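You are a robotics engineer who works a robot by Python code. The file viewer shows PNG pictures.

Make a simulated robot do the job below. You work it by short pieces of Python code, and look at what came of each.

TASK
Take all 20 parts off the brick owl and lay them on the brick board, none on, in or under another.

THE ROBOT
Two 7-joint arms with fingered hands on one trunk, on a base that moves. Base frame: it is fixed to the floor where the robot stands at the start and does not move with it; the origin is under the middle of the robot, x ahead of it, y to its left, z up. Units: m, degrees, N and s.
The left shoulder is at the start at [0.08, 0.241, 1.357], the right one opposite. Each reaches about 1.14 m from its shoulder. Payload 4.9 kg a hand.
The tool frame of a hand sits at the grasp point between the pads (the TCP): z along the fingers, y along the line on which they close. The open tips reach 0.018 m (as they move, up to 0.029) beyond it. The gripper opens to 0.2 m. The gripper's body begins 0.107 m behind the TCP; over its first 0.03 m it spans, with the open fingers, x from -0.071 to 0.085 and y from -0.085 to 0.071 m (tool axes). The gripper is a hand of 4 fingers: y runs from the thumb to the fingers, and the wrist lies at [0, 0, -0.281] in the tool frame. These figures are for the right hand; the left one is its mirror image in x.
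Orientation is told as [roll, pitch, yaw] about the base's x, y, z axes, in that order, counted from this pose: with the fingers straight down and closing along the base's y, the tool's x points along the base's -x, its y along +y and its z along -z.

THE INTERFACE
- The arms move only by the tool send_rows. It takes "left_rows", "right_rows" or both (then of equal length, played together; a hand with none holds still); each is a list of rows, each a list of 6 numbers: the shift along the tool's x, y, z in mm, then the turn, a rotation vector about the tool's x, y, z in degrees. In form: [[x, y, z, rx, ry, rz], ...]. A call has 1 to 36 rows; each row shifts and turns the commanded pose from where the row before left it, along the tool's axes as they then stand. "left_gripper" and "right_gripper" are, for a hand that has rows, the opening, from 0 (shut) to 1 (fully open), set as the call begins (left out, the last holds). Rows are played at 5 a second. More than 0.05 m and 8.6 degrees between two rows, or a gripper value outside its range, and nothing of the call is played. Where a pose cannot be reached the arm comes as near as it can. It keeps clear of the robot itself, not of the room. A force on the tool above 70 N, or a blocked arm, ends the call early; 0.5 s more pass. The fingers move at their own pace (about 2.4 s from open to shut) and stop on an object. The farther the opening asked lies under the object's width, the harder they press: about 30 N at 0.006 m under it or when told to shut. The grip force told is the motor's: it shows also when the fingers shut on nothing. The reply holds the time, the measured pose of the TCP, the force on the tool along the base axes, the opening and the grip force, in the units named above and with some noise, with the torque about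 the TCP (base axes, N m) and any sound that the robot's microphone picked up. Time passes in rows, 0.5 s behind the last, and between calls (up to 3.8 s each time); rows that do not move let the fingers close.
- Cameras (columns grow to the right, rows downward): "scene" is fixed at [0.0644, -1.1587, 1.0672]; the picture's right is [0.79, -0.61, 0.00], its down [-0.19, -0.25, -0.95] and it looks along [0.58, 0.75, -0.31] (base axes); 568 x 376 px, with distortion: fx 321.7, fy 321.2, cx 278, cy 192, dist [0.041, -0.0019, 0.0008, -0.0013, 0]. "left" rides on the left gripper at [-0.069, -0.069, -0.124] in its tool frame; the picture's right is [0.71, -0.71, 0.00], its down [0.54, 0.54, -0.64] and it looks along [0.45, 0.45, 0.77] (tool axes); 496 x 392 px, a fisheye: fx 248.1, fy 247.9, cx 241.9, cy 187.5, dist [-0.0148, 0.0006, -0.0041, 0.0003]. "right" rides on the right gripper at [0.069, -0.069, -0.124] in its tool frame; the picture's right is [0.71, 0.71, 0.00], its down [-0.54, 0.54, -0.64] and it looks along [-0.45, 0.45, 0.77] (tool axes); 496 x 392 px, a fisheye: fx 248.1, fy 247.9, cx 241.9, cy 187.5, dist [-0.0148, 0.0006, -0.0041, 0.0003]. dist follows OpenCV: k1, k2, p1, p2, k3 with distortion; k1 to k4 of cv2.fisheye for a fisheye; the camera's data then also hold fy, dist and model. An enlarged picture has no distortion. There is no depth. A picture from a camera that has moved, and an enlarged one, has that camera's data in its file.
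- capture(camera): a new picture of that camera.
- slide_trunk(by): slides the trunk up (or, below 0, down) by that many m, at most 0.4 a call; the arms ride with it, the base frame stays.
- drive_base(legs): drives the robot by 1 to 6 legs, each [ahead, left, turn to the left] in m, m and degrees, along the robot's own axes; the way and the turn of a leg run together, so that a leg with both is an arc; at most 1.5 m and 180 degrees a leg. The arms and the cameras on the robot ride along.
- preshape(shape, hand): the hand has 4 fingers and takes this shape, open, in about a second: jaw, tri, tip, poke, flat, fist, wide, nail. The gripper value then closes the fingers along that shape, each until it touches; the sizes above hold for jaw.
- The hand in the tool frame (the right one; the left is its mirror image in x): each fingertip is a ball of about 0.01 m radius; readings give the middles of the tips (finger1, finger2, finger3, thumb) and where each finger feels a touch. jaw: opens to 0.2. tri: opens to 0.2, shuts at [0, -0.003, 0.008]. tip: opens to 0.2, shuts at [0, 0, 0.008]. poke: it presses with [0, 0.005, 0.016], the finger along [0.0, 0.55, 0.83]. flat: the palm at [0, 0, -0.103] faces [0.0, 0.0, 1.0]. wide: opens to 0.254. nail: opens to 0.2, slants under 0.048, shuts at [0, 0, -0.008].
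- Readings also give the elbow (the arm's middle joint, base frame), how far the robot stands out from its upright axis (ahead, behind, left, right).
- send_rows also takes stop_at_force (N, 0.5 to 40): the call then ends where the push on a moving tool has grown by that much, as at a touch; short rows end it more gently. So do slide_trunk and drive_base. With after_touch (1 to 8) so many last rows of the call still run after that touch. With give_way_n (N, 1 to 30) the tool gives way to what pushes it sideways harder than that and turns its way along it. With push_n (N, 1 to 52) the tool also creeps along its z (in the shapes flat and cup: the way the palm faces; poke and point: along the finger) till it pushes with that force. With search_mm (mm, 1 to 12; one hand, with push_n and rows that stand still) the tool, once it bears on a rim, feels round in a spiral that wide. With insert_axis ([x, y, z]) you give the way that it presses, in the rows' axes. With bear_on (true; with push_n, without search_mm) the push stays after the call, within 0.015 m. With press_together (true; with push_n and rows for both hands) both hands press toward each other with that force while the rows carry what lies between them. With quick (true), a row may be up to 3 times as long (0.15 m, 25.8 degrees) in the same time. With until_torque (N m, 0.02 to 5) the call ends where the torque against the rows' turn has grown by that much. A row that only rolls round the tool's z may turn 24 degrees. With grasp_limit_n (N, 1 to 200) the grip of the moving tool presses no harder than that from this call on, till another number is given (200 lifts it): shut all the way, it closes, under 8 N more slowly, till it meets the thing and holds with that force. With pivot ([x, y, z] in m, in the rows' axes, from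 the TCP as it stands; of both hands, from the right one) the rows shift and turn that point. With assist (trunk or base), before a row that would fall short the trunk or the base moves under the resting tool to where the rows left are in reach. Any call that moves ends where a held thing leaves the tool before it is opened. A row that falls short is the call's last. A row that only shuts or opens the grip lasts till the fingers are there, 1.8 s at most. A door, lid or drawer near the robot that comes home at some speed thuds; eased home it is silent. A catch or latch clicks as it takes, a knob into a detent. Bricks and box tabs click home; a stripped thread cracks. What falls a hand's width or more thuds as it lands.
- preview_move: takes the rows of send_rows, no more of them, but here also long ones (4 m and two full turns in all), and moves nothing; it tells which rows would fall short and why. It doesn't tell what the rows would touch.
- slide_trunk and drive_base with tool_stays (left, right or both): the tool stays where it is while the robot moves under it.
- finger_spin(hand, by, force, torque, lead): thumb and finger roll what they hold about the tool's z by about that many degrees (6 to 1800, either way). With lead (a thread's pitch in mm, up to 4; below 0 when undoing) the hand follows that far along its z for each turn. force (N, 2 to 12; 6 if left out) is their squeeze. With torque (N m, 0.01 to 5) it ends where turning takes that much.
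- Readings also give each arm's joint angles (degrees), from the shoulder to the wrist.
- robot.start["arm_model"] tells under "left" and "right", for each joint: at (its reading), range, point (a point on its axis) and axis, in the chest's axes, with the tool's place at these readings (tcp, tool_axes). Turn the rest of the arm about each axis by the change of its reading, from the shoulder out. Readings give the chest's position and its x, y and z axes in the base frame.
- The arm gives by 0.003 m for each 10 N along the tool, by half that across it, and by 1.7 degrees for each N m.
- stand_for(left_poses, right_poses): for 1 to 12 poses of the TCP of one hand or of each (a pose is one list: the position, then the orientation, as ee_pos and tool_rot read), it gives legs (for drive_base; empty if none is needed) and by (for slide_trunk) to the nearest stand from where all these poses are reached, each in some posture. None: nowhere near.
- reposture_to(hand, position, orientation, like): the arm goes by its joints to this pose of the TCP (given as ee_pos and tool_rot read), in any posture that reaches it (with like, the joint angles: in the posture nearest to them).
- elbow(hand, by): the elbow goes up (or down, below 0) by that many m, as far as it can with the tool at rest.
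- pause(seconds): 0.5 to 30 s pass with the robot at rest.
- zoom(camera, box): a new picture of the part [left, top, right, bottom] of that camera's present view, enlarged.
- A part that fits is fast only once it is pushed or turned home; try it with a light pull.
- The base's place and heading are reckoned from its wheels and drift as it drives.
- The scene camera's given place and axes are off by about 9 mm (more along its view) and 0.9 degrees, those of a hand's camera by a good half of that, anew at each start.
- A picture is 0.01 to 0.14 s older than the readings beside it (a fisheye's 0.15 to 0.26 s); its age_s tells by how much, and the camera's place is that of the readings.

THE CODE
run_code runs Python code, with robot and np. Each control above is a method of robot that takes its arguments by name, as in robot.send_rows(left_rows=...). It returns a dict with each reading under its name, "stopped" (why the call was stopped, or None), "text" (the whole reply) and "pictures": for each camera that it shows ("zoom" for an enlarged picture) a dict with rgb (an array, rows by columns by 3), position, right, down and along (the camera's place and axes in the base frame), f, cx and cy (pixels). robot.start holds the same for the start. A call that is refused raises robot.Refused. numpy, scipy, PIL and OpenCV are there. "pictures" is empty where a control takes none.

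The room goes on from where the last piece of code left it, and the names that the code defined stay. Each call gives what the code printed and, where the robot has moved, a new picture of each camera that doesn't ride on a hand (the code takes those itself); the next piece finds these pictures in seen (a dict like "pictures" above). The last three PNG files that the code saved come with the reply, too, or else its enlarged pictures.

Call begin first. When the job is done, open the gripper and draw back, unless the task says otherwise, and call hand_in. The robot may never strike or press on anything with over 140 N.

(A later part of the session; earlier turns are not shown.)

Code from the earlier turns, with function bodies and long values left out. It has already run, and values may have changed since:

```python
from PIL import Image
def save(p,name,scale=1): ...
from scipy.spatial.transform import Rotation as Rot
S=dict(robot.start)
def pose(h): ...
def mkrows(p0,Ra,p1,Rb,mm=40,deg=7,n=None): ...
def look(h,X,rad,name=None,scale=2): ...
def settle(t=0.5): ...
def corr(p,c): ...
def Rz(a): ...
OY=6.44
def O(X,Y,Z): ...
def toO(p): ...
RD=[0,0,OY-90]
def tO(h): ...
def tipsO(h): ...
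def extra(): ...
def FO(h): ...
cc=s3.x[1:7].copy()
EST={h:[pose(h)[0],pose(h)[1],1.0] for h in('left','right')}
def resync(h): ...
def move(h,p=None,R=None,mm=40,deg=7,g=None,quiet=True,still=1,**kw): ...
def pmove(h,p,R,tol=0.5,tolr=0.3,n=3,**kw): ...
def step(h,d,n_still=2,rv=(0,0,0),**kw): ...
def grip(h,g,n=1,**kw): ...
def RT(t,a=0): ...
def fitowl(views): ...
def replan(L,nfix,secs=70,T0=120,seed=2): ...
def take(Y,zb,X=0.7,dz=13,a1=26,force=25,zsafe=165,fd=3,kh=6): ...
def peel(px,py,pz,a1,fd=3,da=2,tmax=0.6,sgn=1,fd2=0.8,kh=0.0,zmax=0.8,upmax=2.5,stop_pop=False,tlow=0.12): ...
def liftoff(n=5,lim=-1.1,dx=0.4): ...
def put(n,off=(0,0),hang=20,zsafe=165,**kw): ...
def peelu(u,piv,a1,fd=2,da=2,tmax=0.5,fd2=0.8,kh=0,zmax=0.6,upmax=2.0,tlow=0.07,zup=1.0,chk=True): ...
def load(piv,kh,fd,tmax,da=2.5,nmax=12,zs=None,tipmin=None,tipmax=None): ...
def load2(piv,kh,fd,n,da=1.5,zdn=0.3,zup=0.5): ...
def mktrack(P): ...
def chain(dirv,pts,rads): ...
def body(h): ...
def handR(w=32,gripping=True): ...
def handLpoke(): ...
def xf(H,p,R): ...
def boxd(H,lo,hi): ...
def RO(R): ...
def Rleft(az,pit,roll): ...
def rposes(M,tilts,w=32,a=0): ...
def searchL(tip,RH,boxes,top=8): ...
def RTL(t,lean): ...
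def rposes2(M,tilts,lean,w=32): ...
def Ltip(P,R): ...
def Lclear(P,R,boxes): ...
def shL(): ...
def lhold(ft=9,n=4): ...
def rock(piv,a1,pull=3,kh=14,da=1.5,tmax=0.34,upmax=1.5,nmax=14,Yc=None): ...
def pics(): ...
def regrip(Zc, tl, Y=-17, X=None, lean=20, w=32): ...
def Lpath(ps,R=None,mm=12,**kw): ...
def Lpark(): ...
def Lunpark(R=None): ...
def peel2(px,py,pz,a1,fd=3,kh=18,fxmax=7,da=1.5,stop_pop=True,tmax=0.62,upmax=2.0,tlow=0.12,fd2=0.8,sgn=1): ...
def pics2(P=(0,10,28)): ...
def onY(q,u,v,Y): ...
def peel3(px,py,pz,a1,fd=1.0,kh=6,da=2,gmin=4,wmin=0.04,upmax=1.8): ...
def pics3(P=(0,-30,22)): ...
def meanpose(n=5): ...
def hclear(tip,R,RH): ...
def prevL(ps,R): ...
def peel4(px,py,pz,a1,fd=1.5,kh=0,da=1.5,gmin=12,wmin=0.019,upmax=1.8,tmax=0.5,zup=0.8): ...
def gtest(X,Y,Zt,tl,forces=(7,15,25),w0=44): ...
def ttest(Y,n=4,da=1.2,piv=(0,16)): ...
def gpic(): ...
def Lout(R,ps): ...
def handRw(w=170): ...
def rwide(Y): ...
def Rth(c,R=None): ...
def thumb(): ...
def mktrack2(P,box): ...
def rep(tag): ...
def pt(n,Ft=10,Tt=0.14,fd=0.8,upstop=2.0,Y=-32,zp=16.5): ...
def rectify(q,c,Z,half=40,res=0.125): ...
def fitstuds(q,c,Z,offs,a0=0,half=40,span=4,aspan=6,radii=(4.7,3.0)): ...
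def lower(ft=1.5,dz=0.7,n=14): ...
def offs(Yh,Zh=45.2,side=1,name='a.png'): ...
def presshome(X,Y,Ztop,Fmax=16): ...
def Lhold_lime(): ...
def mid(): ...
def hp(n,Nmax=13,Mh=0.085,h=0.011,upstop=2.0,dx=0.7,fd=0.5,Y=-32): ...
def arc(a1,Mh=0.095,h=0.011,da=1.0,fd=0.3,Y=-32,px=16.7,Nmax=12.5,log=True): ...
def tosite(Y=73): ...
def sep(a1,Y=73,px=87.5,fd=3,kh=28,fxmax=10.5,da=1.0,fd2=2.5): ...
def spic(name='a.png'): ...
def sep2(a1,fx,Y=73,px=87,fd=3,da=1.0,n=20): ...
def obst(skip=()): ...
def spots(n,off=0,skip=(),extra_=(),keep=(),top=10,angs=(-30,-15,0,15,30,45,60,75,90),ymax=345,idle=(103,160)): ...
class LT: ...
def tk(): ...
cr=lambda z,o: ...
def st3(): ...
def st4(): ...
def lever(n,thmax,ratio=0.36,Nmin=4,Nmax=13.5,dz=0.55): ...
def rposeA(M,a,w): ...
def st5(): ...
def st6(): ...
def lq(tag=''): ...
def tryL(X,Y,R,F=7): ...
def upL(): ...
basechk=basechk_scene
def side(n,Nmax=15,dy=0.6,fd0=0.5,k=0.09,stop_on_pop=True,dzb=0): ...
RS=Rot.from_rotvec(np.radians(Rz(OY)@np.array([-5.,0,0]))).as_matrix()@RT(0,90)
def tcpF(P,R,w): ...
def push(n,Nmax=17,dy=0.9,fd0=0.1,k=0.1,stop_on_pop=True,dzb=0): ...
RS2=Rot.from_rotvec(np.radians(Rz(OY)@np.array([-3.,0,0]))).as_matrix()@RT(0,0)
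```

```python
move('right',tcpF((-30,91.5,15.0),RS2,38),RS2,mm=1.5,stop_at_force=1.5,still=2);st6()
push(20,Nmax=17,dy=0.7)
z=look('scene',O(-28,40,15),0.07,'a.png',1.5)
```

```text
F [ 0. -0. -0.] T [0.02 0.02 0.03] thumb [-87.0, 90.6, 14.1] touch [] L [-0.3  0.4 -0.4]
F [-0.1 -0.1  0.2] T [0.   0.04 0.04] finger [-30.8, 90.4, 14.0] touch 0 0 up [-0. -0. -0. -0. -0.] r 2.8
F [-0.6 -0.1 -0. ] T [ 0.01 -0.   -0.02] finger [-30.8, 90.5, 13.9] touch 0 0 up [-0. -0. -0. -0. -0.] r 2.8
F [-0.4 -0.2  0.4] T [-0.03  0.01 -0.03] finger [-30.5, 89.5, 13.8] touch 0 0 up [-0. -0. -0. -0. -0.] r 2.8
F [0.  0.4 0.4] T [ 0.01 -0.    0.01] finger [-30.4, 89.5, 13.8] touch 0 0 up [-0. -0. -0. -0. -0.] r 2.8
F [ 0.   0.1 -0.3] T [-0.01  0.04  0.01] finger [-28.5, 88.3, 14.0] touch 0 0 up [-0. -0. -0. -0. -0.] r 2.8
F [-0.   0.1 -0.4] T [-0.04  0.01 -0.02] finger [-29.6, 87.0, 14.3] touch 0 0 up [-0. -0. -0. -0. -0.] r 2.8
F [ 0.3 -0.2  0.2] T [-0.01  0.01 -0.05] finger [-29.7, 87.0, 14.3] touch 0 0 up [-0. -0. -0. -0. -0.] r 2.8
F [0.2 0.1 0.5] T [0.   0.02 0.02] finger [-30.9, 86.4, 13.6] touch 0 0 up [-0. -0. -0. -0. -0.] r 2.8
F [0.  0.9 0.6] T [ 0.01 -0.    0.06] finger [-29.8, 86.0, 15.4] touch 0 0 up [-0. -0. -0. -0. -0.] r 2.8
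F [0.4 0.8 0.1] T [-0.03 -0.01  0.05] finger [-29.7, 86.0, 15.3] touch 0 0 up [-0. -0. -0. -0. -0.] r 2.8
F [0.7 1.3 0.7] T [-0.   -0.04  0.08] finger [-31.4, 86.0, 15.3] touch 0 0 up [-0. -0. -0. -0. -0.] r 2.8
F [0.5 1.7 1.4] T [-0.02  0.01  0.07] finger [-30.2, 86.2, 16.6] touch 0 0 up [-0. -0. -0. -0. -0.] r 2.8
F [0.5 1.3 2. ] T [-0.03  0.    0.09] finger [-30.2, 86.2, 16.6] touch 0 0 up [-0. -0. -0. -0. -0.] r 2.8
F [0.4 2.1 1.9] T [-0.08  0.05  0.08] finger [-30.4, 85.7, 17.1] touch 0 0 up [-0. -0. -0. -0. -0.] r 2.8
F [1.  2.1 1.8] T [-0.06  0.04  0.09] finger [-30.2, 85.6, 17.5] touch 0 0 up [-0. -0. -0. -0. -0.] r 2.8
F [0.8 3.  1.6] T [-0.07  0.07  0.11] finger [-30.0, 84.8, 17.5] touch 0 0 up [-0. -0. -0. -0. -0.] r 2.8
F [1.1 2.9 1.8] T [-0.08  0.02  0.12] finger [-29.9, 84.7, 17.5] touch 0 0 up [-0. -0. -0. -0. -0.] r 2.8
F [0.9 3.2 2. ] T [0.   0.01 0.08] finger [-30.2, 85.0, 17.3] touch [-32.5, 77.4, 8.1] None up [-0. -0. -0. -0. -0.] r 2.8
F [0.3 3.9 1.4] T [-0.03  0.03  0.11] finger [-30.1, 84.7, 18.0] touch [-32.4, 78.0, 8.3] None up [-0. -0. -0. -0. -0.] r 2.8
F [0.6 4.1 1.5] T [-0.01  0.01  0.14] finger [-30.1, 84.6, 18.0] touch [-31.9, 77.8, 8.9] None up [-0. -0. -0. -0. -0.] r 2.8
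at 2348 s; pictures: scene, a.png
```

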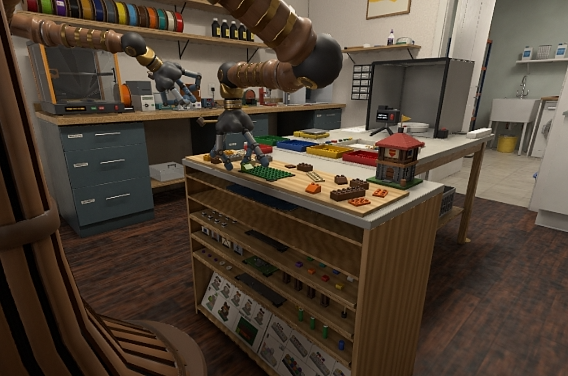

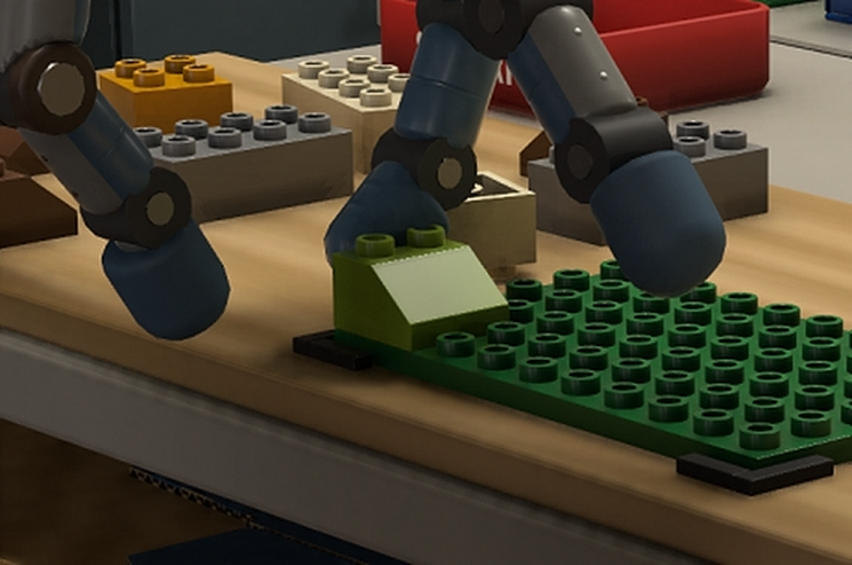

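```python
for i in range(6): step('right',[0,2.0,0],1)
st6();resync('right');move('right',EST['right'][0]+np.array([0,0,0.06]),None,mm=8,still=0)
move('right',O(20,20,130),RD,mm=20,still=0);move('right',O(60,-110,150),RD,mm=25,still=2)
bxs=[((-48,-80,-5),(51,80,4.6)),((-55,215,-5),(150,340,18)),((-52,-400,-5),(150,-220,18)),((10,104,-5),(55,147,18)),((78,120,-5),(156,210,18))]
HL=handLpoke();res=[];fdw=np.array([0,-np.cos(np.radians(10)),-np.sin(np.radians(10))])
for az in range(50,130,5):
    for pit in range(15,60,5):
        for roll in range(-180,180,10):
            R=Rleft(az,pit,roll);fd=R@np.array([0,0.55,0.83]);an=np.degrees(np.arccos(min(1,fd@fdw)))
            if an>7: continue
            H=xf(HL,np.array((-30,88,14))-R@np.array([0,-1,8.]),R)
            ce=min([boxd(H[3:],*b).min() for b in bxs]+[boxd(H[3:],(-80,-500,-900),(500,500,-5)).min()])
            res.append((round(float(ce),1),az,pit,roll,round(float(an),1)))
res.sort(key=lambda r:(r[1],-r[0]))
for r in res:
    if r[0]>8: print(r)
print(S['left_joint angles'],[ (j['range']) for j in robot.start['arm_model']['left']['joints']] if 'joints' in robot.start['arm_model']['left'] else robot.start['arm_model']['left'].keys())
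```

```text
F [ 0.2 -0.2  0.7] T [-0.   -0.01  0.01] thumb [-85.7, 89.3, 18.2] touch [] L [0.1 0.1 1.1]
(11.2, 65, 40, -140, 6.8)
(9.5, 70, 40, -150, 6.5)
(9.4, 70, 40, -140, 5.9)
(9.5, 75, 40, -150, 5.5)
(12.5, 80, 45, -160, 6.1)
(11.5, 85, 45, -170, 5.7)
(10.9, 90, 45, -180, 5.5)
[97.0, 79.2, -109.5, 135.7, 29.8, -50.3, -74.0] dict_keys(['at', 'range', 'point', 'axis', 'slides', 'tcp', 'tool_axes'])
at 2357 s; pictures: scene
```

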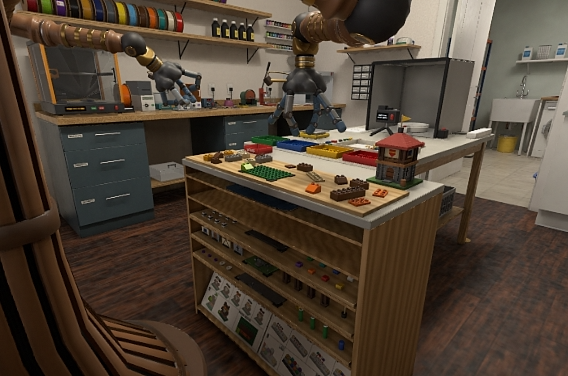

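```python
print(robot.start['arm_model']['left']['range'])
for cand in[(65,42,-140),(80,45,-160),(90,45,-179)]:
    Rc=Rz(OY)@Rleft(*cand);p5=[(0,400,215),(-25,220,130),(-30,110,50),(-30,97,14),(-30,72,22)]
    H=xf(HL,np.array((-30,88,14))-RO(Rc)@np.array([0,-1,8.]),RO(Rc))
    print(cand,(RO(Rc)@[0,0.55,0.83]).round(2),round(min([boxd(H[3:],*b).min() for b in bxs]+[boxd(H[3:],(-80,-500,-900),(500,500,-5)).min()]),1),prevL(p5,Rc))
```

```text
[[-107.0, 107.0], [-66.0, 124.0], [-147.0, 147.0], [2.0, 147.0], [-164.0, 164.0], [-115.0, 115.0], [-172.0, 172.0]]
(65, 42, -140) [ 0.06 -0.96 -0.24] 12.7 every row is in reach
left fingertips at the last pose, as now bent (base frame): [[0.574, -0.207, 0.835], [0.594, -0.232, 0.871], [0.634, -0.205, 0.867], [0.622, -0.236, 0.82]]
(80, 45, -160) [-0.02 -0.97 -0.22] 12.5 every row is in reach
left fingertips at the last pose, as now bent (base frame): [[0.579, -0.205, 0.845], [0.608, -0.229, 0.876], [0.646, -0.204, 0.86], [0.622, -0.236, 0.82]]
(90, 45, -179) [-0.01 -0.98 -0.2 ] 11.0 every row is in reach
left fingertips at the last pose, as now bent (base frame): [[0.585, -0.206, 0.853], [0.621, -0.227, 0.877], [0.652, -0.2, 0.852], [0.622, -0.236, 0.82]]
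at 2357 s; pictures: scene
```

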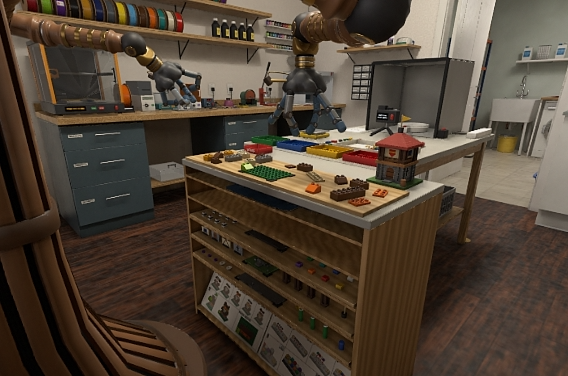

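```python
R6=Rz(OY)@Rleft(80,45,-160)
p6=[(0,400,215),(-25,220,130),(-30,115,55)]
Lpath(p6[:1],R6,mm=25);print(S['left_joint angles'],extra())
Lpath(p6[1:],R6,mm=18);print(S['left_joint angles'],extra())
pmove('left',Ltip((-30,103,35),R6),R6,n=3,mm=5,tol=0.4);shL()
r=move('left',Ltip((-30,99,15.5),R6),R6,mm=2,stop_at_force=2,still=2);shL();print(tipsO('left'))
p=robot.capture(camera='left')['pictures']['left'];save(p,'b.png',1.6)
z=look('scene',O(-30,120,30),0.13,'a.png',1.5)
```

```text
L tip [-1.0, 400.0, 217.8] F [-0.8 -0.5  0.2] [] []
[83.9, 79.1, -98.5, 103.6, 119.9, -64.9, -92.5] []
L tip [-30.4, 115.1, 54.9] F [ 0.6 -0.3  0.2] [] []
[64.1, 69.8, -117.3, 113.7, 87.2, -35.5, -60.0] []
L tip [-31.7, 103.5, 35.0] F [0.1 0.4 0.1] [] []
L tip [-30.0, 99.7, 15.4] F [-0.2  0.  -0.5] [] []
[[-68.5, 134.2, 38.9], [-43.5, 106.5, 70.3], [-2.7, 128.6, 56.4], [-30.0, 99.7, 15.4]]
at 2369 s; pictures: scene, b.png, a.png
```

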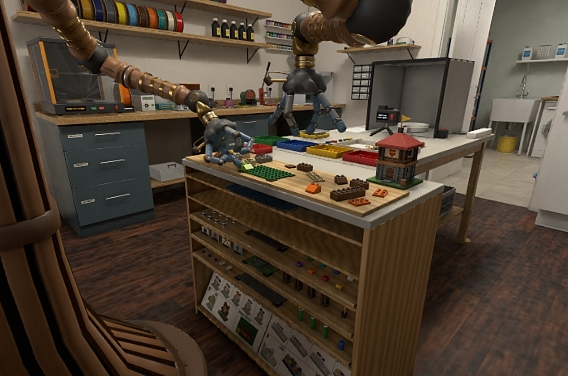

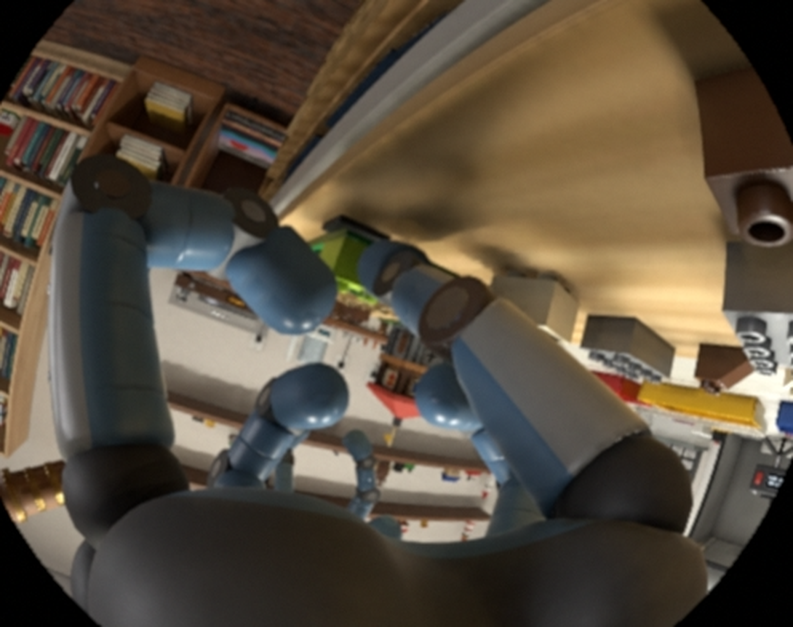

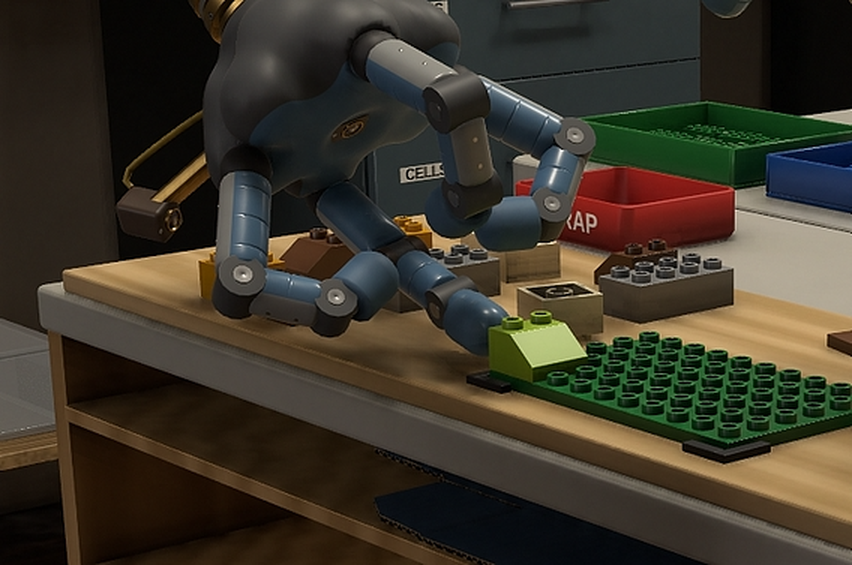

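```python
def pushL(n,Nmax=12,dy=0.7,zt=14.8,stop_on_pop=True,drop=3):
    Np=0;zs=tipsO('left')[3][2]
    for i in range(n):
        f,t=FO('left');N=f[1];fd=0.1*N
        if N>Nmax: break
        zs=0.5*zs+0.5*tipsO('left')[3][2]
        dz=0 if N<1 else (-0.3 if f[2]<fd-0.3 else (-0.25 if zs>zt+1.2 else (0.25 if zs<zt-1.2 and f[2]>fd+0.8 else 0)))
        r=step('left',[0,-dy,dz],2)
        f,t=FO('left');o,_=basechk(False);to=tO('left') or [0]*4
        print('F',f,'T',t,'tip',tipsO('left')[3],'touch',to[3],'up',o[:,1].max().round(1),'r',o[:,0].mean().round(1),*extra())
        if r['stopped'] or abs(f[2])>7 or (stop_on_pop and extra()) or o[:,1].max()>2.5 or f[1]<Np-drop: break
        Np=f[1]
move('left',Ltip((-30,93,15),R6),R6,mm=1.5,stop_at_force=1.5,still=2);shL()
pushL(22,Nmax=12)
z=look('scene',O(-28,70,15),0.06,'a.png',1.5)
```

```text
L tip [-28.4, 93.3, 16.1] F [ 0.1 -0.2  0.1] [] []
F [ 0.1 -0.4  0.6] T [-0.01  0.   -0.03] tip [-30.2, 92.2, 15.9] touch 0 up -0.0 r 2.8
F [ 0.3 -0.   0.3] T [-0.01 -0.01  0.03] tip [-30.2, 92.2, 15.9] touch 0 up -0.0 r 2.8
F [ 0.4 -0.2 -0.3] T [-0.04  0.02  0.01] tip [-30.0, 90.8, 16.8] touch 0 up -0.0 r 2.8
F [ 0.2 -0.  -0.2] T [-0.04 -0.03 -0.01] tip [-31.6, 90.4, 16.0] touch 0 up -0.0 r 2.8
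F [-0.3 -0.3  0.2] T [-0.03  0.   -0.04] tip [-31.6, 90.5, 16.0] touch 0 up -0.0 r 2.8
F [-0.1 -0.   0.1] T [ 0.02 -0.02  0.  ] tip [-29.4, 88.5, 16.4] touch 0 up -0.0 r 2.8
F [ 0.  -0.1  0. ] T [0.03 0.03 0.  ] tip [-30.5, 87.6, 16.1] touch 0 up -0.0 r 2.8
F [0.1 0.5 0. ] T [-0.01 -0.03 -0.02] tip [-30.1, 87.8, 15.1] touch 0 up -0.0 r 2.8
F [-0.6  1.3  0.6] T [0.   0.03 0.02] tip [-30.2, 87.4, 15.3] touch 0 up -0.0 r 2.8
F [-0.7  1.7  0.6] T [ 0.01 -0.01  0.01] tip [-30.3, 86.9, 15.8] touch 0 up -0.0 r 2.8
F [-0.5  2.7  0.6] T [0.07 0.01 0.03] tip [-30.1, 86.3, 15.5] touch 0 up -0.0 r 2.8
F [-0.4  4.2  1.6] T [ 0.11 -0.03  0.03] tip [-29.6, 86.0, 15.1] touch 0 up -0.0 r 2.8
F [-0.3  5.3  1.6] T [-0.13  0.   -0.01] tip [-29.9, 86.2, 16.2] touch 0 up -0.0 r 2.8
F [-0.4  6.7  2.2] T [-0.18  0.05 -0.05] tip [-30.2, 86.0, 16.1] touch [-24.2, 79.3, 8.7] up -0.0 r 2.8
F [-0.5  7.8  1.7] T [-0.15  0.03 -0.06] tip [-28.8, 85.4, 15.6] touch [-22.4, 78.5, 8.5] up -0.0 r 2.8
F [-0.1  8.9  2.8] T [-0.17  0.1  -0.11] tip [-28.6, 85.0, 15.7] touch [-23.0, 77.6, 7.6] up -0.0 r 2.9
F [0.  9.1 2.9] T [-0.15  0.03 -0.11] tip [-29.0, 84.5, 17.1] touch [-24.0, 76.9, 9.7] up -0.1 r 3.1
F [-0.5 10.1  3.2] T [ 0.12 -0.    0.06] tip [-28.6, 84.0, 16.0] touch [-23.2, 78.3, 6.9] up -0.1 r 3.2
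F [-1.2 10.3  3. ] T [ 0.1  -0.03  0.04] tip [-28.6, 83.9, 16.0] touch [-23.0, 77.1, 7.0] up -0.1 r 3.2
F [-0.9 13.3  4.2] T [ 0.13 -0.03  0.09] tip [-27.9, 83.3, 16.7] touch [-21.4, 76.9, 8.3] up -0.1 r 3.2
at 2387 s; pictures: scene, a.png
```

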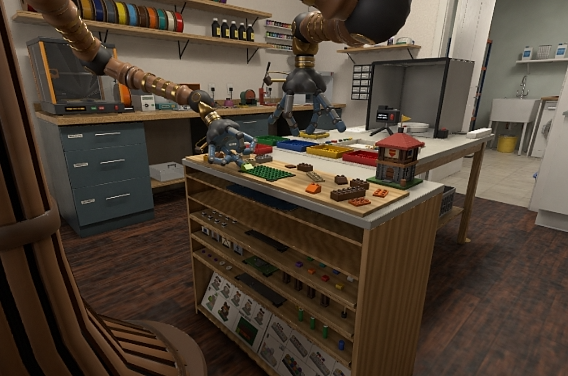

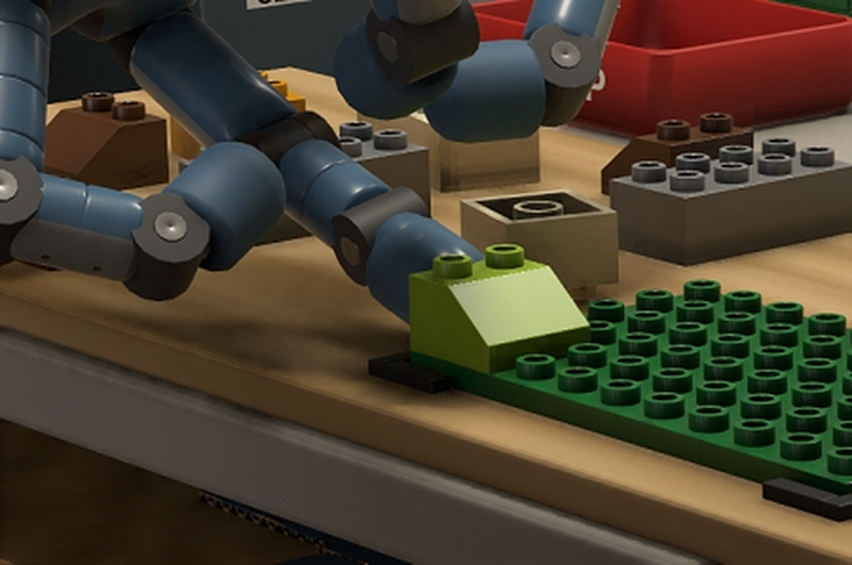

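```python
for i in range(7): step('left',[0,2.0,0.2],1)
shL();resync('left')
Lpath([(-30,103,35)],R6,mm=5);Lpath(p6[::-1],R6,mm=20);Lpath([(5,480,225)],R6,mm=25);print(S['left_joint angles'],extra())
move('right',O(0,0,130),RD,mm=20,still=1)
ims=[]
for w in(42,90,140):
    grip('right',w/200,4);z=look('scene',O(0,0,160),0.14);ims.append(z['rgb']);print(w,S['right_fingertips'])
Image.fromarray(np.hstack([im[:, 60:-60] for im in ims])).save('a.png')
```

```text
L tip [-28.0, 92.4, 14.3] F [ 0.3 -1.   0.3] [] []
L tip [-32.7, 102.0, 36.1] F [-0.2 -0.5 -0.1] [] []
L tip [0.1, 398.8, 214.4] F [-0.4  0.9  0.2] [] []
L tip [6.9, 476.3, 223.9] F [-0.5  0.3  0.7] [] []
[84.5, 79.6, -95.9, 93.5, 124.0, -73.0, -100.7] []
42 [[0.1446, -0.0006, -0.0124], [0.0005, 0.0303, 0.0085], [-0.146, 0.0008, -0.0144], [-0.0004, -0.0311, 0.0084]]
90 [[0.1446, -0.0006, -0.0124], [0.0002, 0.0552, 0.0077], [-0.146, 0.0008, -0.0144], [-0.0003, -0.0545, 0.0079]]
140 [[0.1446, -0.0006, -0.0124], [0.0002, 0.0782, 0.008], [-0.146, 0.0008, -0.0144], [-0.0002, -0.0788, 0.0078]]
at 2406 s; pictures: scene, a.png
```

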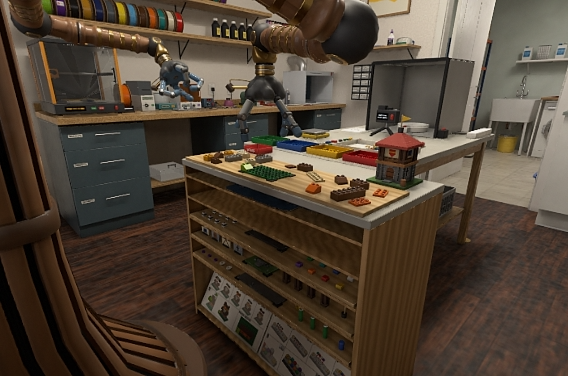

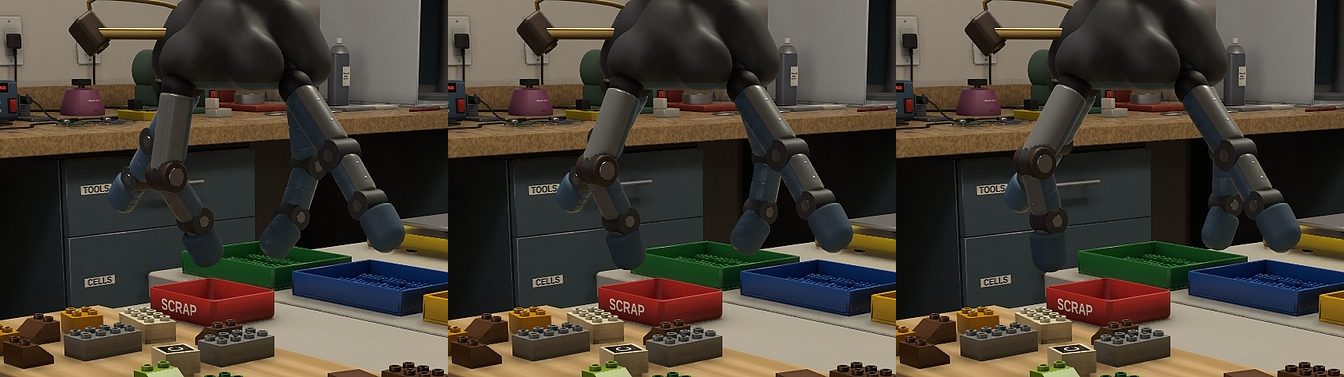

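```python
WO=110
RS3=Rot.from_rotvec(np.radians(Rz(OY)@np.array([-2.5,0,0]))).as_matrix()@RT(0,-90)
def tcpT(P,R,w): return O(*P)-R@np.array([0,-(w/2+10),8])/1000
print(S['right_joint angles'])
p0,Ra=pose('right');rows=mkrows(p0,Ra,tcpT((-30,97,100),RS3,WO),RS3,120,20);rows+=mkrows(tcpT((-30,97,100),RS3,WO),RS3,tcpT((-30,80,14),RS3,WO),RS3,120,20)
t=robot.preview_move(right_rows=[[float(x) for x in r] for r in rows])['text'];print(t[:300])
if t.startswith('every row'):
    move('right',tcpT((-30,97,100),RS3,WO),RS3,mm=20,g=WO/200,still=2);print(S['right_joint angles'],toO(S['right_elbow']))
    pmove('right',tcpT((-30,97,45),RS3,WO),RS3,n=3,mm=8,tol=0.4);print(tipsO('right'),extra())
    q=corr(look('right',O(-30,66,15),0.06,'c.png',1.4),cc);pl,im=fitstuds(q,(-29,70),23.2,[(-8,0),(8,0)],aspan=0.01);print(pl)
    z=look('scene',O(-28,40,25),0.12,'a.png',1.5)
```

```text
[33.0, 65.9, -90.6, 109.9, 66.6, -97.4, 77.1]
every row is in reach
right fingertips at the last pose, as now bent (base frame): [[0.772, -0.275, 0.835], [0.637, -0.371, 0.819], [0.483, -0.308, 0.837], [0.619, -0.214, 0.811]]
[28.1, 58.0, -87.3, 110.0, 59.2, -105.4, 169.2] [-152.1627 -345.881   323.4   ]
[[113.3, 33.4, 66.2], [-31.2, -32.3, 50.1], [-176.8, 32.9, 69.5], [-31.0, 96.7, 44.1]] []
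[-29.76  68.63   0.57]
at 2411 s; pictures: scene, c.png, a.png
```

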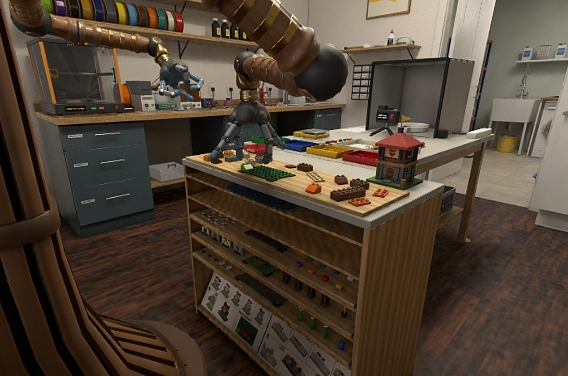

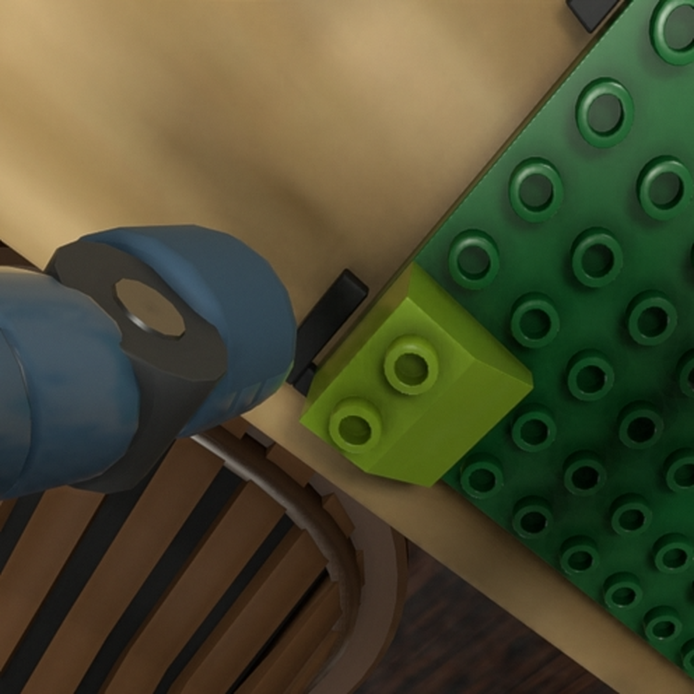

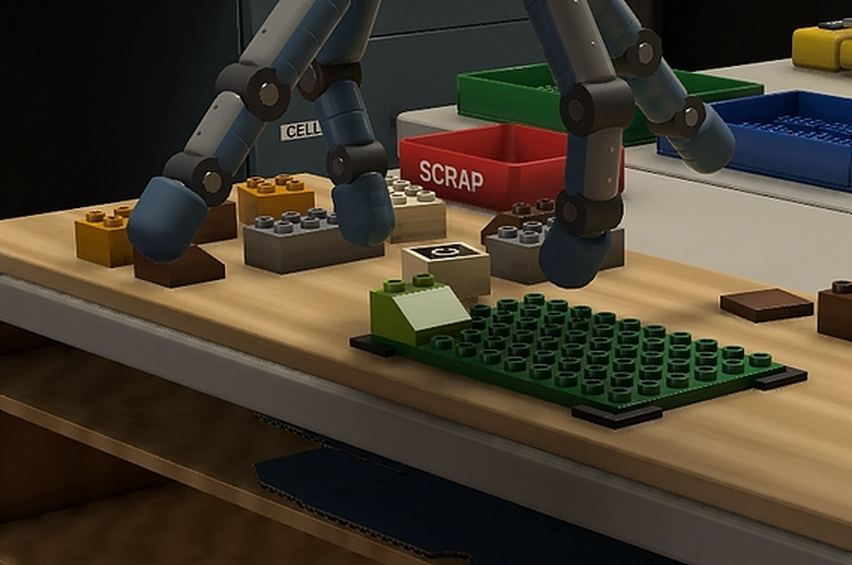

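```python
RS3=Rot.from_rotvec(np.radians(Rz(OY)@np.array([-2.5,0,0]))).as_matrix()@RT(0,-85)
pmove('right',tcpT((-29.5,94,35),RS3,WO),RS3,n=3,mm=5,tol=0.4)
r=move('right',tcpT((-29.5,90.5,15.3),RS3,WO),RS3,mm=2,stop_at_force=2,still=2);print(tipsO('right'));st6()
def pushT(n,Nmax=17,dy=0.8,k=0.1,stop_on_pop=True,dzb=0,drop=3.5):
    Np=0
    for i in range(n):
        f,t=FO('right');N=f[1];fd=k*max(N,0)
        if N>Nmax: break
        r=step('right',[0,-dy,dzb+(float(np.clip(0.25*(f[2]-fd),-0.35,0.35)) if N>1 else 0)],2)
        f,t=FO('right');o,_=basechk(False);tp=tipsO('right');to=tO('right') or [0]*4
        print('F',f,'T',t,'thumb',tp[3],'touch',to[3],to[1],'up',o[:,1].max().round(1),'r',o[:,0].mean().round(1),*extra())
        if r['stopped'] or abs(f[2])>6 or (stop_on_pop and extra()) or o[:,1].max()>2.5 or f[1]<Np-drop or o[:,0].mean()>7: break
        Np=f[1]
pushT(22,Nmax=13)
z=look('scene',O(-28,50,15),0.07,'a.png',1.5)
```

```text
[[120.1, 40.3, 37.3], [-18.1, -37.9, 21.2], [-168.8, 14.0, 41.6], [-29.4, 90.7, 16.1]]
F [-0.2  0.2 -0.5] T [-0.    0.05  0.04] thumb [-29.4, 90.7, 16.1] touch [] L [-0.1 -0.2  0.4]
F [-0.   0.5 -0.4] T [ 0.   -0.05  0.  ] thumb [-30.6, 88.7, 16.8] touch 0 0 up -0.0 r 2.8
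F [-0.2  0.  -0.1] T [-0.01 -0.01  0.01] thumb [-29.8, 88.3, 15.6] touch 0 0 up -0.0 r 2.8
F [-0.  -0.1 -0. ] T [-0.01  0.02  0.  ] thumb [-30.8, 87.1, 14.8] touch 0 0 up -0.0 r 2.8
F [-0.1  0.1  0. ] T [-0.03  0.02 -0.02] thumb [-27.3, 87.5, 16.2] touch 0 0 up -0.0 r 2.8
F [0.1 0.2 0.2] T [-0.03  0.02 -0.02] thumb [-31.1, 87.9, 15.5] touch 0 0 up -0.0 r 2.8
F [-0.2  0.1 -0.2] T [-0.02  0.05  0.02] thumb [-31.0, 87.3, 15.8] touch [-30.7, 78.2, 15.5] None up -0.0 r 2.8
F [ 0.5  0.8 -0.1] T [-0.01  0.01  0.01] thumb [-30.0, 86.7, 15.2] touch [-30.0, 77.7, 15.0] None up -0.0 r 2.8
F [0.2 1.5 0. ] T [ 0.07  0.01 -0.05] thumb [-30.2, 86.3, 15.3] touch [-29.5, 77.3, 15.2] None up -0.0 r 2.8
F [0.2 2.6 0.1] T [ 0.06  0.02 -0.03] thumb [-30.8, 85.0, 15.4] touch [-31.4, 77.3, 15.3] None up -0.0 r 2.9
F [0.1 3.8 0. ] T [ 0.05 -0.04 -0.05] thumb [-30.3, 84.1, 14.8] touch [-31.1, 77.1, 15.7] None up -0.0 r 3.0
F [0.5 5.  0.5] T [ 0.11 -0.   -0.07] thumb [-31.4, 84.6, 15.5] touch [-32.1, 76.9, 15.9] None up -0.0 r 2.8
F [0.4 6.6 0.8] T [ 0.12 -0.01 -0.15] thumb [-30.8, 84.5, 15.7] touch [-31.1, 77.7, 15.3] None up 0.3 r 2.9
F [0.2 6.4 0.6] T [-0.04  0.06 -0.04] thumb [-30.1, 82.6, 15.8] touch [-30.8, 78.2, 16.9] None up -0.1 r 3.3
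F [1.  2.5 1.2] T [ 0.09  0.01 -0.1 ] thumb [-30.9, 83.4, 15.5] touch [-30.9, 78.0, 15.9] None up -0.1 r 3.2
at 2426 s; pictures: scene, a.png
```

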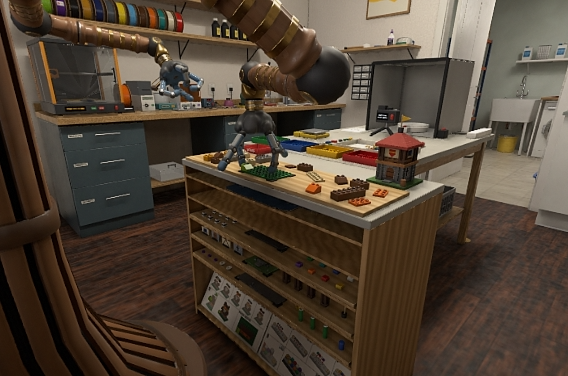

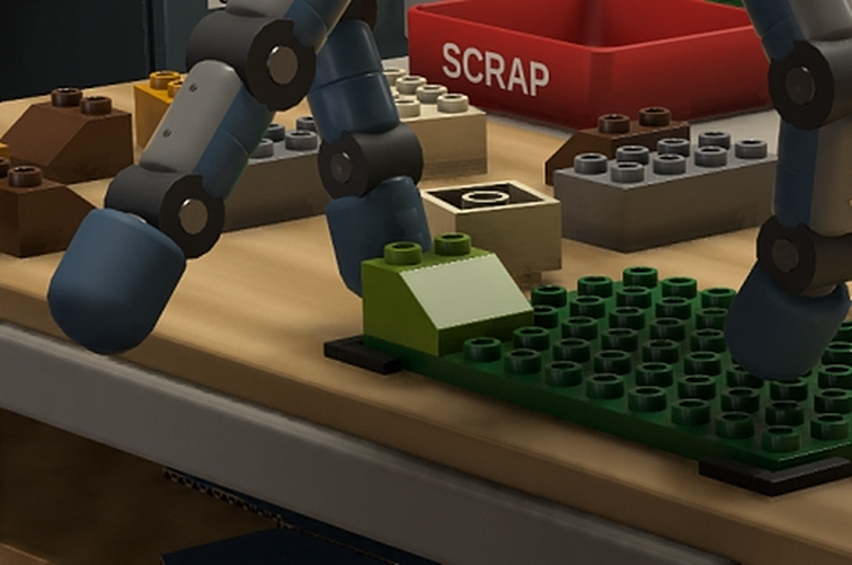

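```python
pushT(18,Nmax=14)
z=look('scene',O(-28,50,15),0.07,'a.png',1.5)
```

```text
F [0.6 4.7 1.6] T [ 0.15  0.01 -0.07] thumb [-31.3, 82.5, 15.1] touch [-31.2, 77.0, 14.8] None up -0.1 r 3.1
F [0.5 6.9 0.8] T [ 0.    0.02 -0.04] thumb [-31.8, 81.0, 17.0] touch [-31.5, 77.7, 16.7] None up 1.0 r 3.3
F [0.9 4.6 2.6] T [ 0.36 -0.07 -0.16] thumb [-29.9, 82.6, 17.5] touch 0 0 up -0.1 r 3.3
F [0.6 4.4 0.9] T [ 0.33 -0.07 -0.14] thumb [-29.7, 82.7, 17.2] touch 0 0 up -0.1 r 3.3
F [1.2 4.9 1.6] T [ 0.27 -0.02 -0.13] thumb [-29.9, 82.2, 17.1] touch 0 0 up -0.1 r 3.3
F [0.2 5.2 0.8] T [ 0.23 -0.05 -0.11] thumb [-30.6, 81.1, 15.9] touch 0 0 up -0.1 r 3.3
F [0.3 6.4 0.2] T [ 0.2  -0.   -0.14] thumb [-30.9, 81.7, 17.3] touch 0 0 up 0.1 r 3.3
F [0.1 6.2 0.8] T [ 0.22 -0.02 -0.08] thumb [-31.2, 81.4, 16.9] touch 0 0 up 0.4 r 3.3
F [0.3 6.9 0.5] T [ 0.24 -0.04 -0.09] thumb [-30.3, 82.4, 17.3] touch 0 0 up 6.2 r 3.5
at 2435 s; pictures: scene, a.png
```

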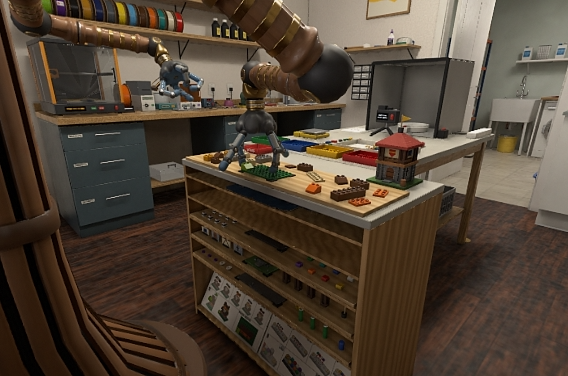

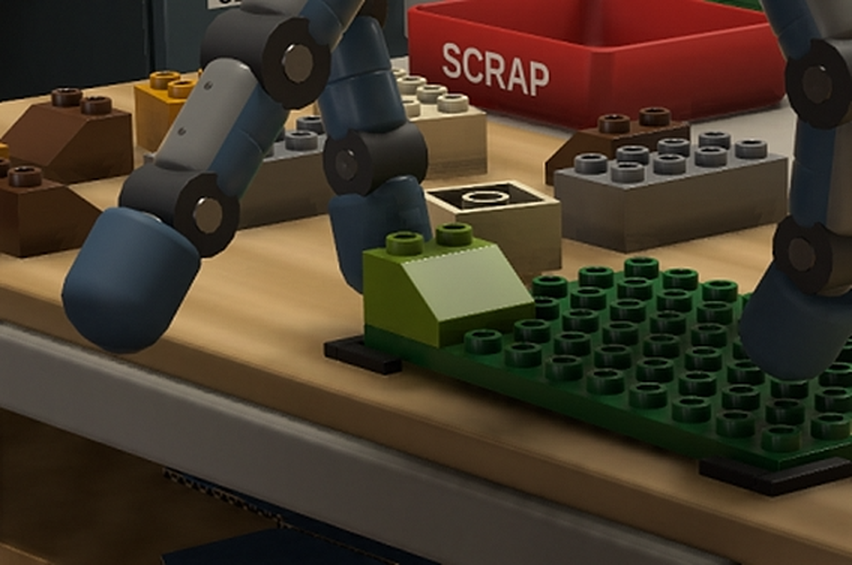

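```python
for i in range(12):
    step('right',[0,1.6,-0.1],1);f=FO('right')[0];o,_=basechk(False);print(f,o[:,1].round(1),o[:,0].round(1))
    if f[1]<0.4 and i>7: break
step('right',[0,3,0],2);resync('right');basechk()
z=look('scene',O(-10,20,10),0.1,'a.png',1.5)
```

```text
[0.4 6.9 1.4] [ 1.   0.4  6.1 -0.1 -0.1] [3.2 3.4 4.4 3.5 3.3]
[0.4 5.3 0.2] [-0.3 -0.3 -0.3 -0.3 -0.3] [3.2 3.2 3.4 3.5 3.3]
[2.5 3.8 3.2] [-0.3 -0.3 -0.3 -0.3 -0.3] [3.1 3.2 3.4 3.5 3.3]
[1.2 3.4 2.2] [-0.3 -0.3 -0.3 -0.3 -0.3] [3.1 3.2 3.4 3.5 3.3]
[1.6 2.8 2.8] [-0.3 -0.3 -0.3 -0.3 -0.3] [3.2 3.2 3.4 3.5 3.3]
[1.4 2.4 2.3] [-0.3 -0.3 -0.3 -0.3 -0.3] [3.1 3.2 3.4 3.5 3.3]
[1.1 1.3 1.4] [-0.3 -0.3 -0.3 -0.3 -0.3] [3.2 3.2 3.4 3.5 3.3]
[ 0.6  0.4 -0.1] [-0.3 -0.3 -0.3 -0.3 -0.3] [3.1 3.2 3.4 3.5 3.3]
[ 0.4 -0.3  0.9] [-0.3 -0.3 -0.3 -0.3 -0.3] [3.1 3.2 3.4 3.5 3.3]
base right mm [3.2 3.2 3.4 3.5 3.3] up mm [-0.3 -0.3 -0.3 -0.3 -0.3]
at 2446 s; pictures: scene, a.png
```

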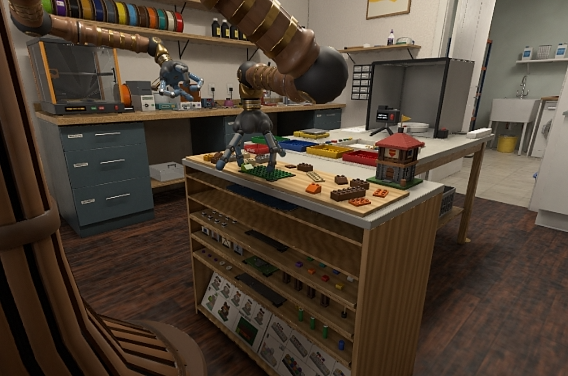

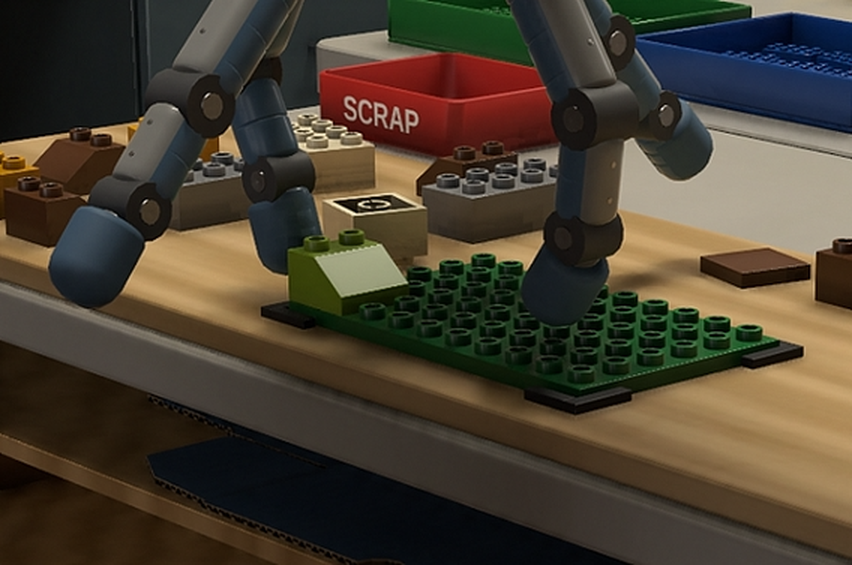

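```python
move('right',EST['right'][0]+np.array([0,0,0.07]),None,mm=8,still=0)
move('right',O(-28,60,100),RT(0,-45),mm=20,g=38/200,still=0);move('right',O(-28,76,85),RD,mm=20,still=2);pmove('right',O(-28,76,80),RD,n=2)
for k in range(2):
    step('right',[0,0,0],1)
    q=corr(look('right',O(-32,68,15),0.06),cc);pl,im=fitstuds(q,(-29,70),23.2,[(-8,0),(8,0)],aspan=0.01);print(pl)
LX,LY=pl[0],pl[1]
pmove('right',O(LX,LY,45),RD,n=3,mm=6,tol=0.4)
r=move('right',O(LX,LY,27),RD,mm=2,stop_at_force=2,still=2);st6()
pmove('right',O(LX,LY,25.5),RD,n=2,mm=2,tol=0.3)
for i in range(10):
    step('right',[0,0,-0.5],3);f=st6();print('   TCP',toO(pose('right')[0]).round(1))
    if f[2]>0.7: break
for i in range(5):
    step('right',[0,0,0.5],3);f=st6()
    if abs(f[2])<0.45: break
print(toO(pose('right')[0]).round(1))
```

```text
[-28.26  68.27   0.06]
[-28.25  68.31   0.12]
F [ 0.2 -0.4 -0.2] T [0.01 0.01 0.01] thumb [-56.6, 67.2, 16.3] touch [] L [ 0.1  0.6 -0.1]
F [0.1 0.4 0.2] T [-0.06 -0.02  0.01] thumb [-56.6, 68.9, 18.1] touch [] L [-0.  -0.1 -0. ]
   TCP [-28.2  68.9  25.9]
F [-0.3 -0.1 -0.2] T [-0.01  0.   -0.03] thumb [-56.6, 68.9, 16.9] touch [] L [0.3 0.2 0.1]
   TCP [-28.2  68.9  24.7]
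F [0.1 0.  0.2] T [-0.06  0.03 -0.01] thumb [-57.0, 69.4, 16.9] touch [] L [ 0.  -0.  -0.2]
   TCP [-28.5  69.5  24.7]
F [ 0.3 -0.1  0.2] T [ 0.02 -0.03  0.03] thumb [-57.0, 69.7, 17.2] touch [] L [ 0.2  0.1 -0.2]
   TCP [-28.6  69.8  25. ]
F [ 0.  -0.2  0.2] T [ 0.01 -0.03  0.01] thumb [-57.0, 69.7, 17.2] touch [] L [ 0.2 -0.1  0.3]
   TCP [-28.6  69.8  25. ]
F [0.5 0.4 0.3] T [ 0.01 -0.03  0.01] thumb [-57.0, 68.2, 14.9] touch [] L [0.1 0.3 0.1]
   TCP [-28.5  68.3  22.7]
F [0.3 0.1 0.5] T [ 0.   -0.05  0.  ] thumb [-55.2, 69.0, 14.2] touch [] L [-0.   0.3  0.1]
   TCP [-26.7  69.1  22. ]
F [ 0.2 -0.2  0. ] T [-0.03 -0.04 -0.01] thumb [-55.1, 69.0, 14.2] touch [] L [ 0.1 -0.1 -0.1]
   TCP [-26.6  69.1  22. ]
F [ 0.6 -0.2  1.1] T [-0.02 -0.13  0.  ] thumb [-55.8, 68.7, 13.7] touch [] L [0.4 0.1 0. ]
   TCP [-27.4  68.7  21.6]
F [0.1 0.1 0.7] T [ 0.01 -0.04 -0.01] thumb [-55.5, 68.5, 13.9] touch [] L [ 0.1 -0.  -0.2]
F [-0.1  0.   0.3] T [ 0.01 -0.03  0.01] thumb [-55.4, 68.6, 13.9] touch [] L [ 0.1  0.3 -0.2]
[-27.   68.7  21.8]
at 2470 s; pictures: scene, 3966_zoom.png, 3969_zoom.png
```

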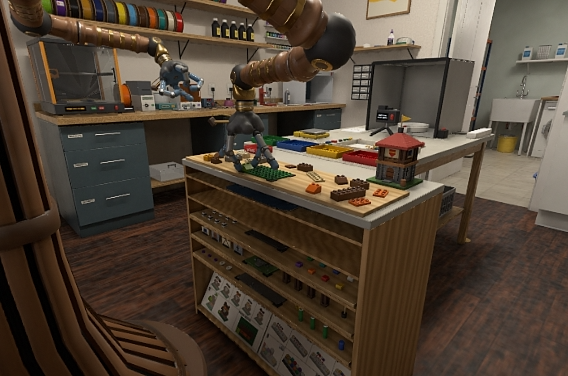

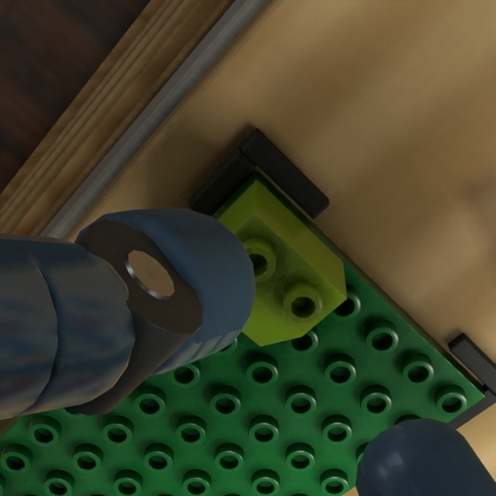

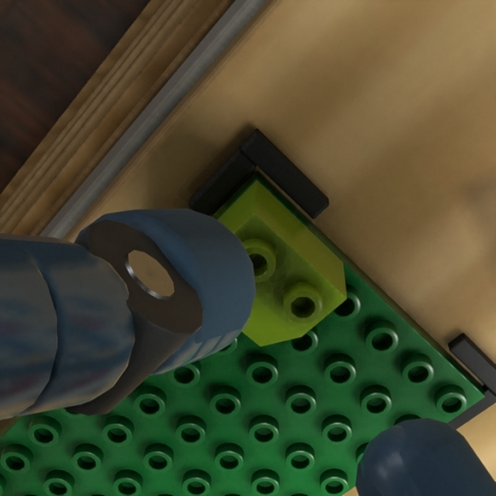

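```python
step('right',[-0.6,0.3,2.4],3);st6();print(toO(pose('right')[0]).round(1))
for k in range(3): step('right',[0,0,0],0);print(toO(pose('right')[0]).round(1),toO(EST['right'][0]).round(1))
grip('right',0,1,grasp_limit_n=10);step('right',[0,0,0],3);rep('10N');st6()
if S['right_grip_width']>0.026:
    grip('right',0,1,grasp_limit_n=22);step('right',[0,0,0],3);rep('22N');st6()
z=look('scene',O(-28,60,15),0.05,'a.png',1.5)
```

```text
F [ 0.   0.3 -0. ] T [ 0.02 -0.    0.01] thumb [-57.6, 68.7, 15.7] touch [] L [-0.2  0.2  0. ]
[-29.1  68.7  23.5]
[-29.1  68.7  23.5] [-28.4  69.   24.4]
[-29.1  68.7  23.4] [-28.5  69.   24.2]
[-29.1  68.7  23.4] [-28.6  68.9  24. ]
10N Z 25.6 w 0.0178 gf 10.6 centres 39.3 [0.0003, 0.0201, 0.0078] [-0.0002, -0.0192, 0.0089] [[0.0002, 0.0156, 0.0074], [0.0002, -0.0165, 0.01]] [-2.7  0.1  1.8] []
F [-2.7  0.1  1.8] T [ 0.02  0.06 -0.01] thumb [-48.6, 69.7, 16.7] touch [(1, [-13.8, 70.2, 18.2]), (3, [-45.9, 70.1, 15.6])] L [0.3 0.  0.5]
at 2474 s; pictures: scene, a.png
```

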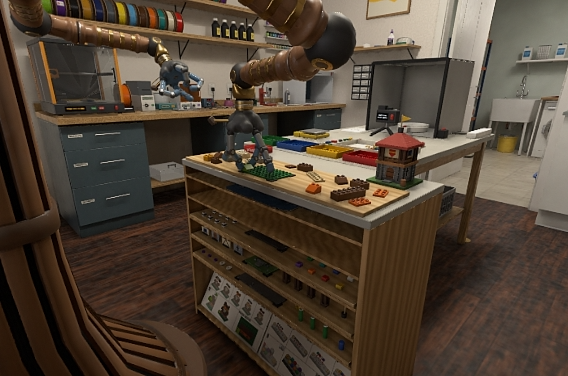

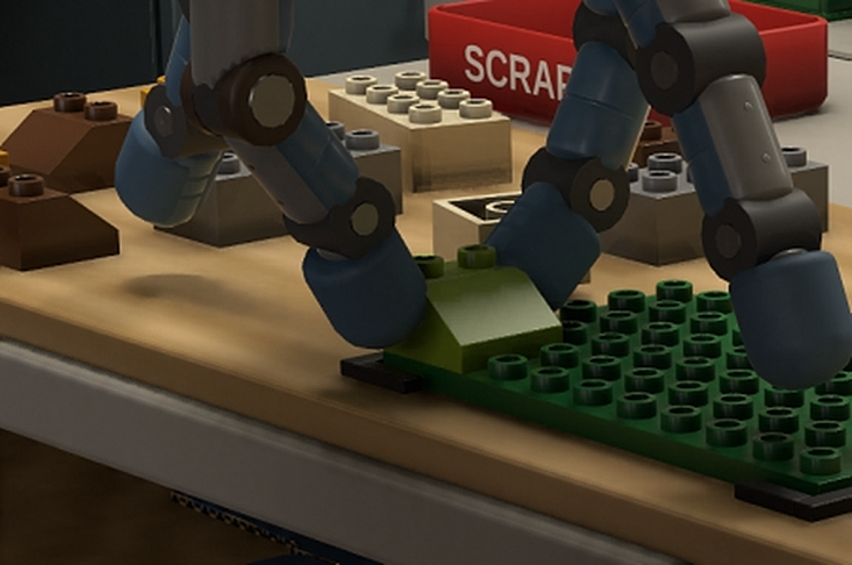

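```python
grip('right',38/200,3);step('right',[-0.7,0,0.8],3);st6();print(toO(pose('right')[0]).round(1));settle(1.5)
grip('right',0,1,grasp_limit_n=10);step('right',[0,0,0],3);rep('10N');st6()
```

```text
F [0.1 0.  0.4] T [-0.02  0.   -0.01] thumb [-57.6, 68.7, 16.8] touch [] L [-0.2 -0.4 -0.4]
[-28.9  68.8  24.9]
10N Z 24.8 w 0.0275 gf 10.4 centres 45.8 [-0.0003, 0.0235, 0.0082] [0.0, -0.0223, 0.0084] [[-0.0004, 0.0159, 0.0078], [-0.0004, -0.015, 0.007]] [-1.1 -0.2 -0. ] []
F [-1.1 -0.2 -0. ] T [-0.02  0.02  0.  ] thumb [-51.5, 68.8, 16.4] touch [(1, [-13.3, 68.4, 17.0]), (3, [-44.2, 68.4, 17.8])] L [-0.2 -0.3  0. ]
at 2480 s; pictures: scene
```

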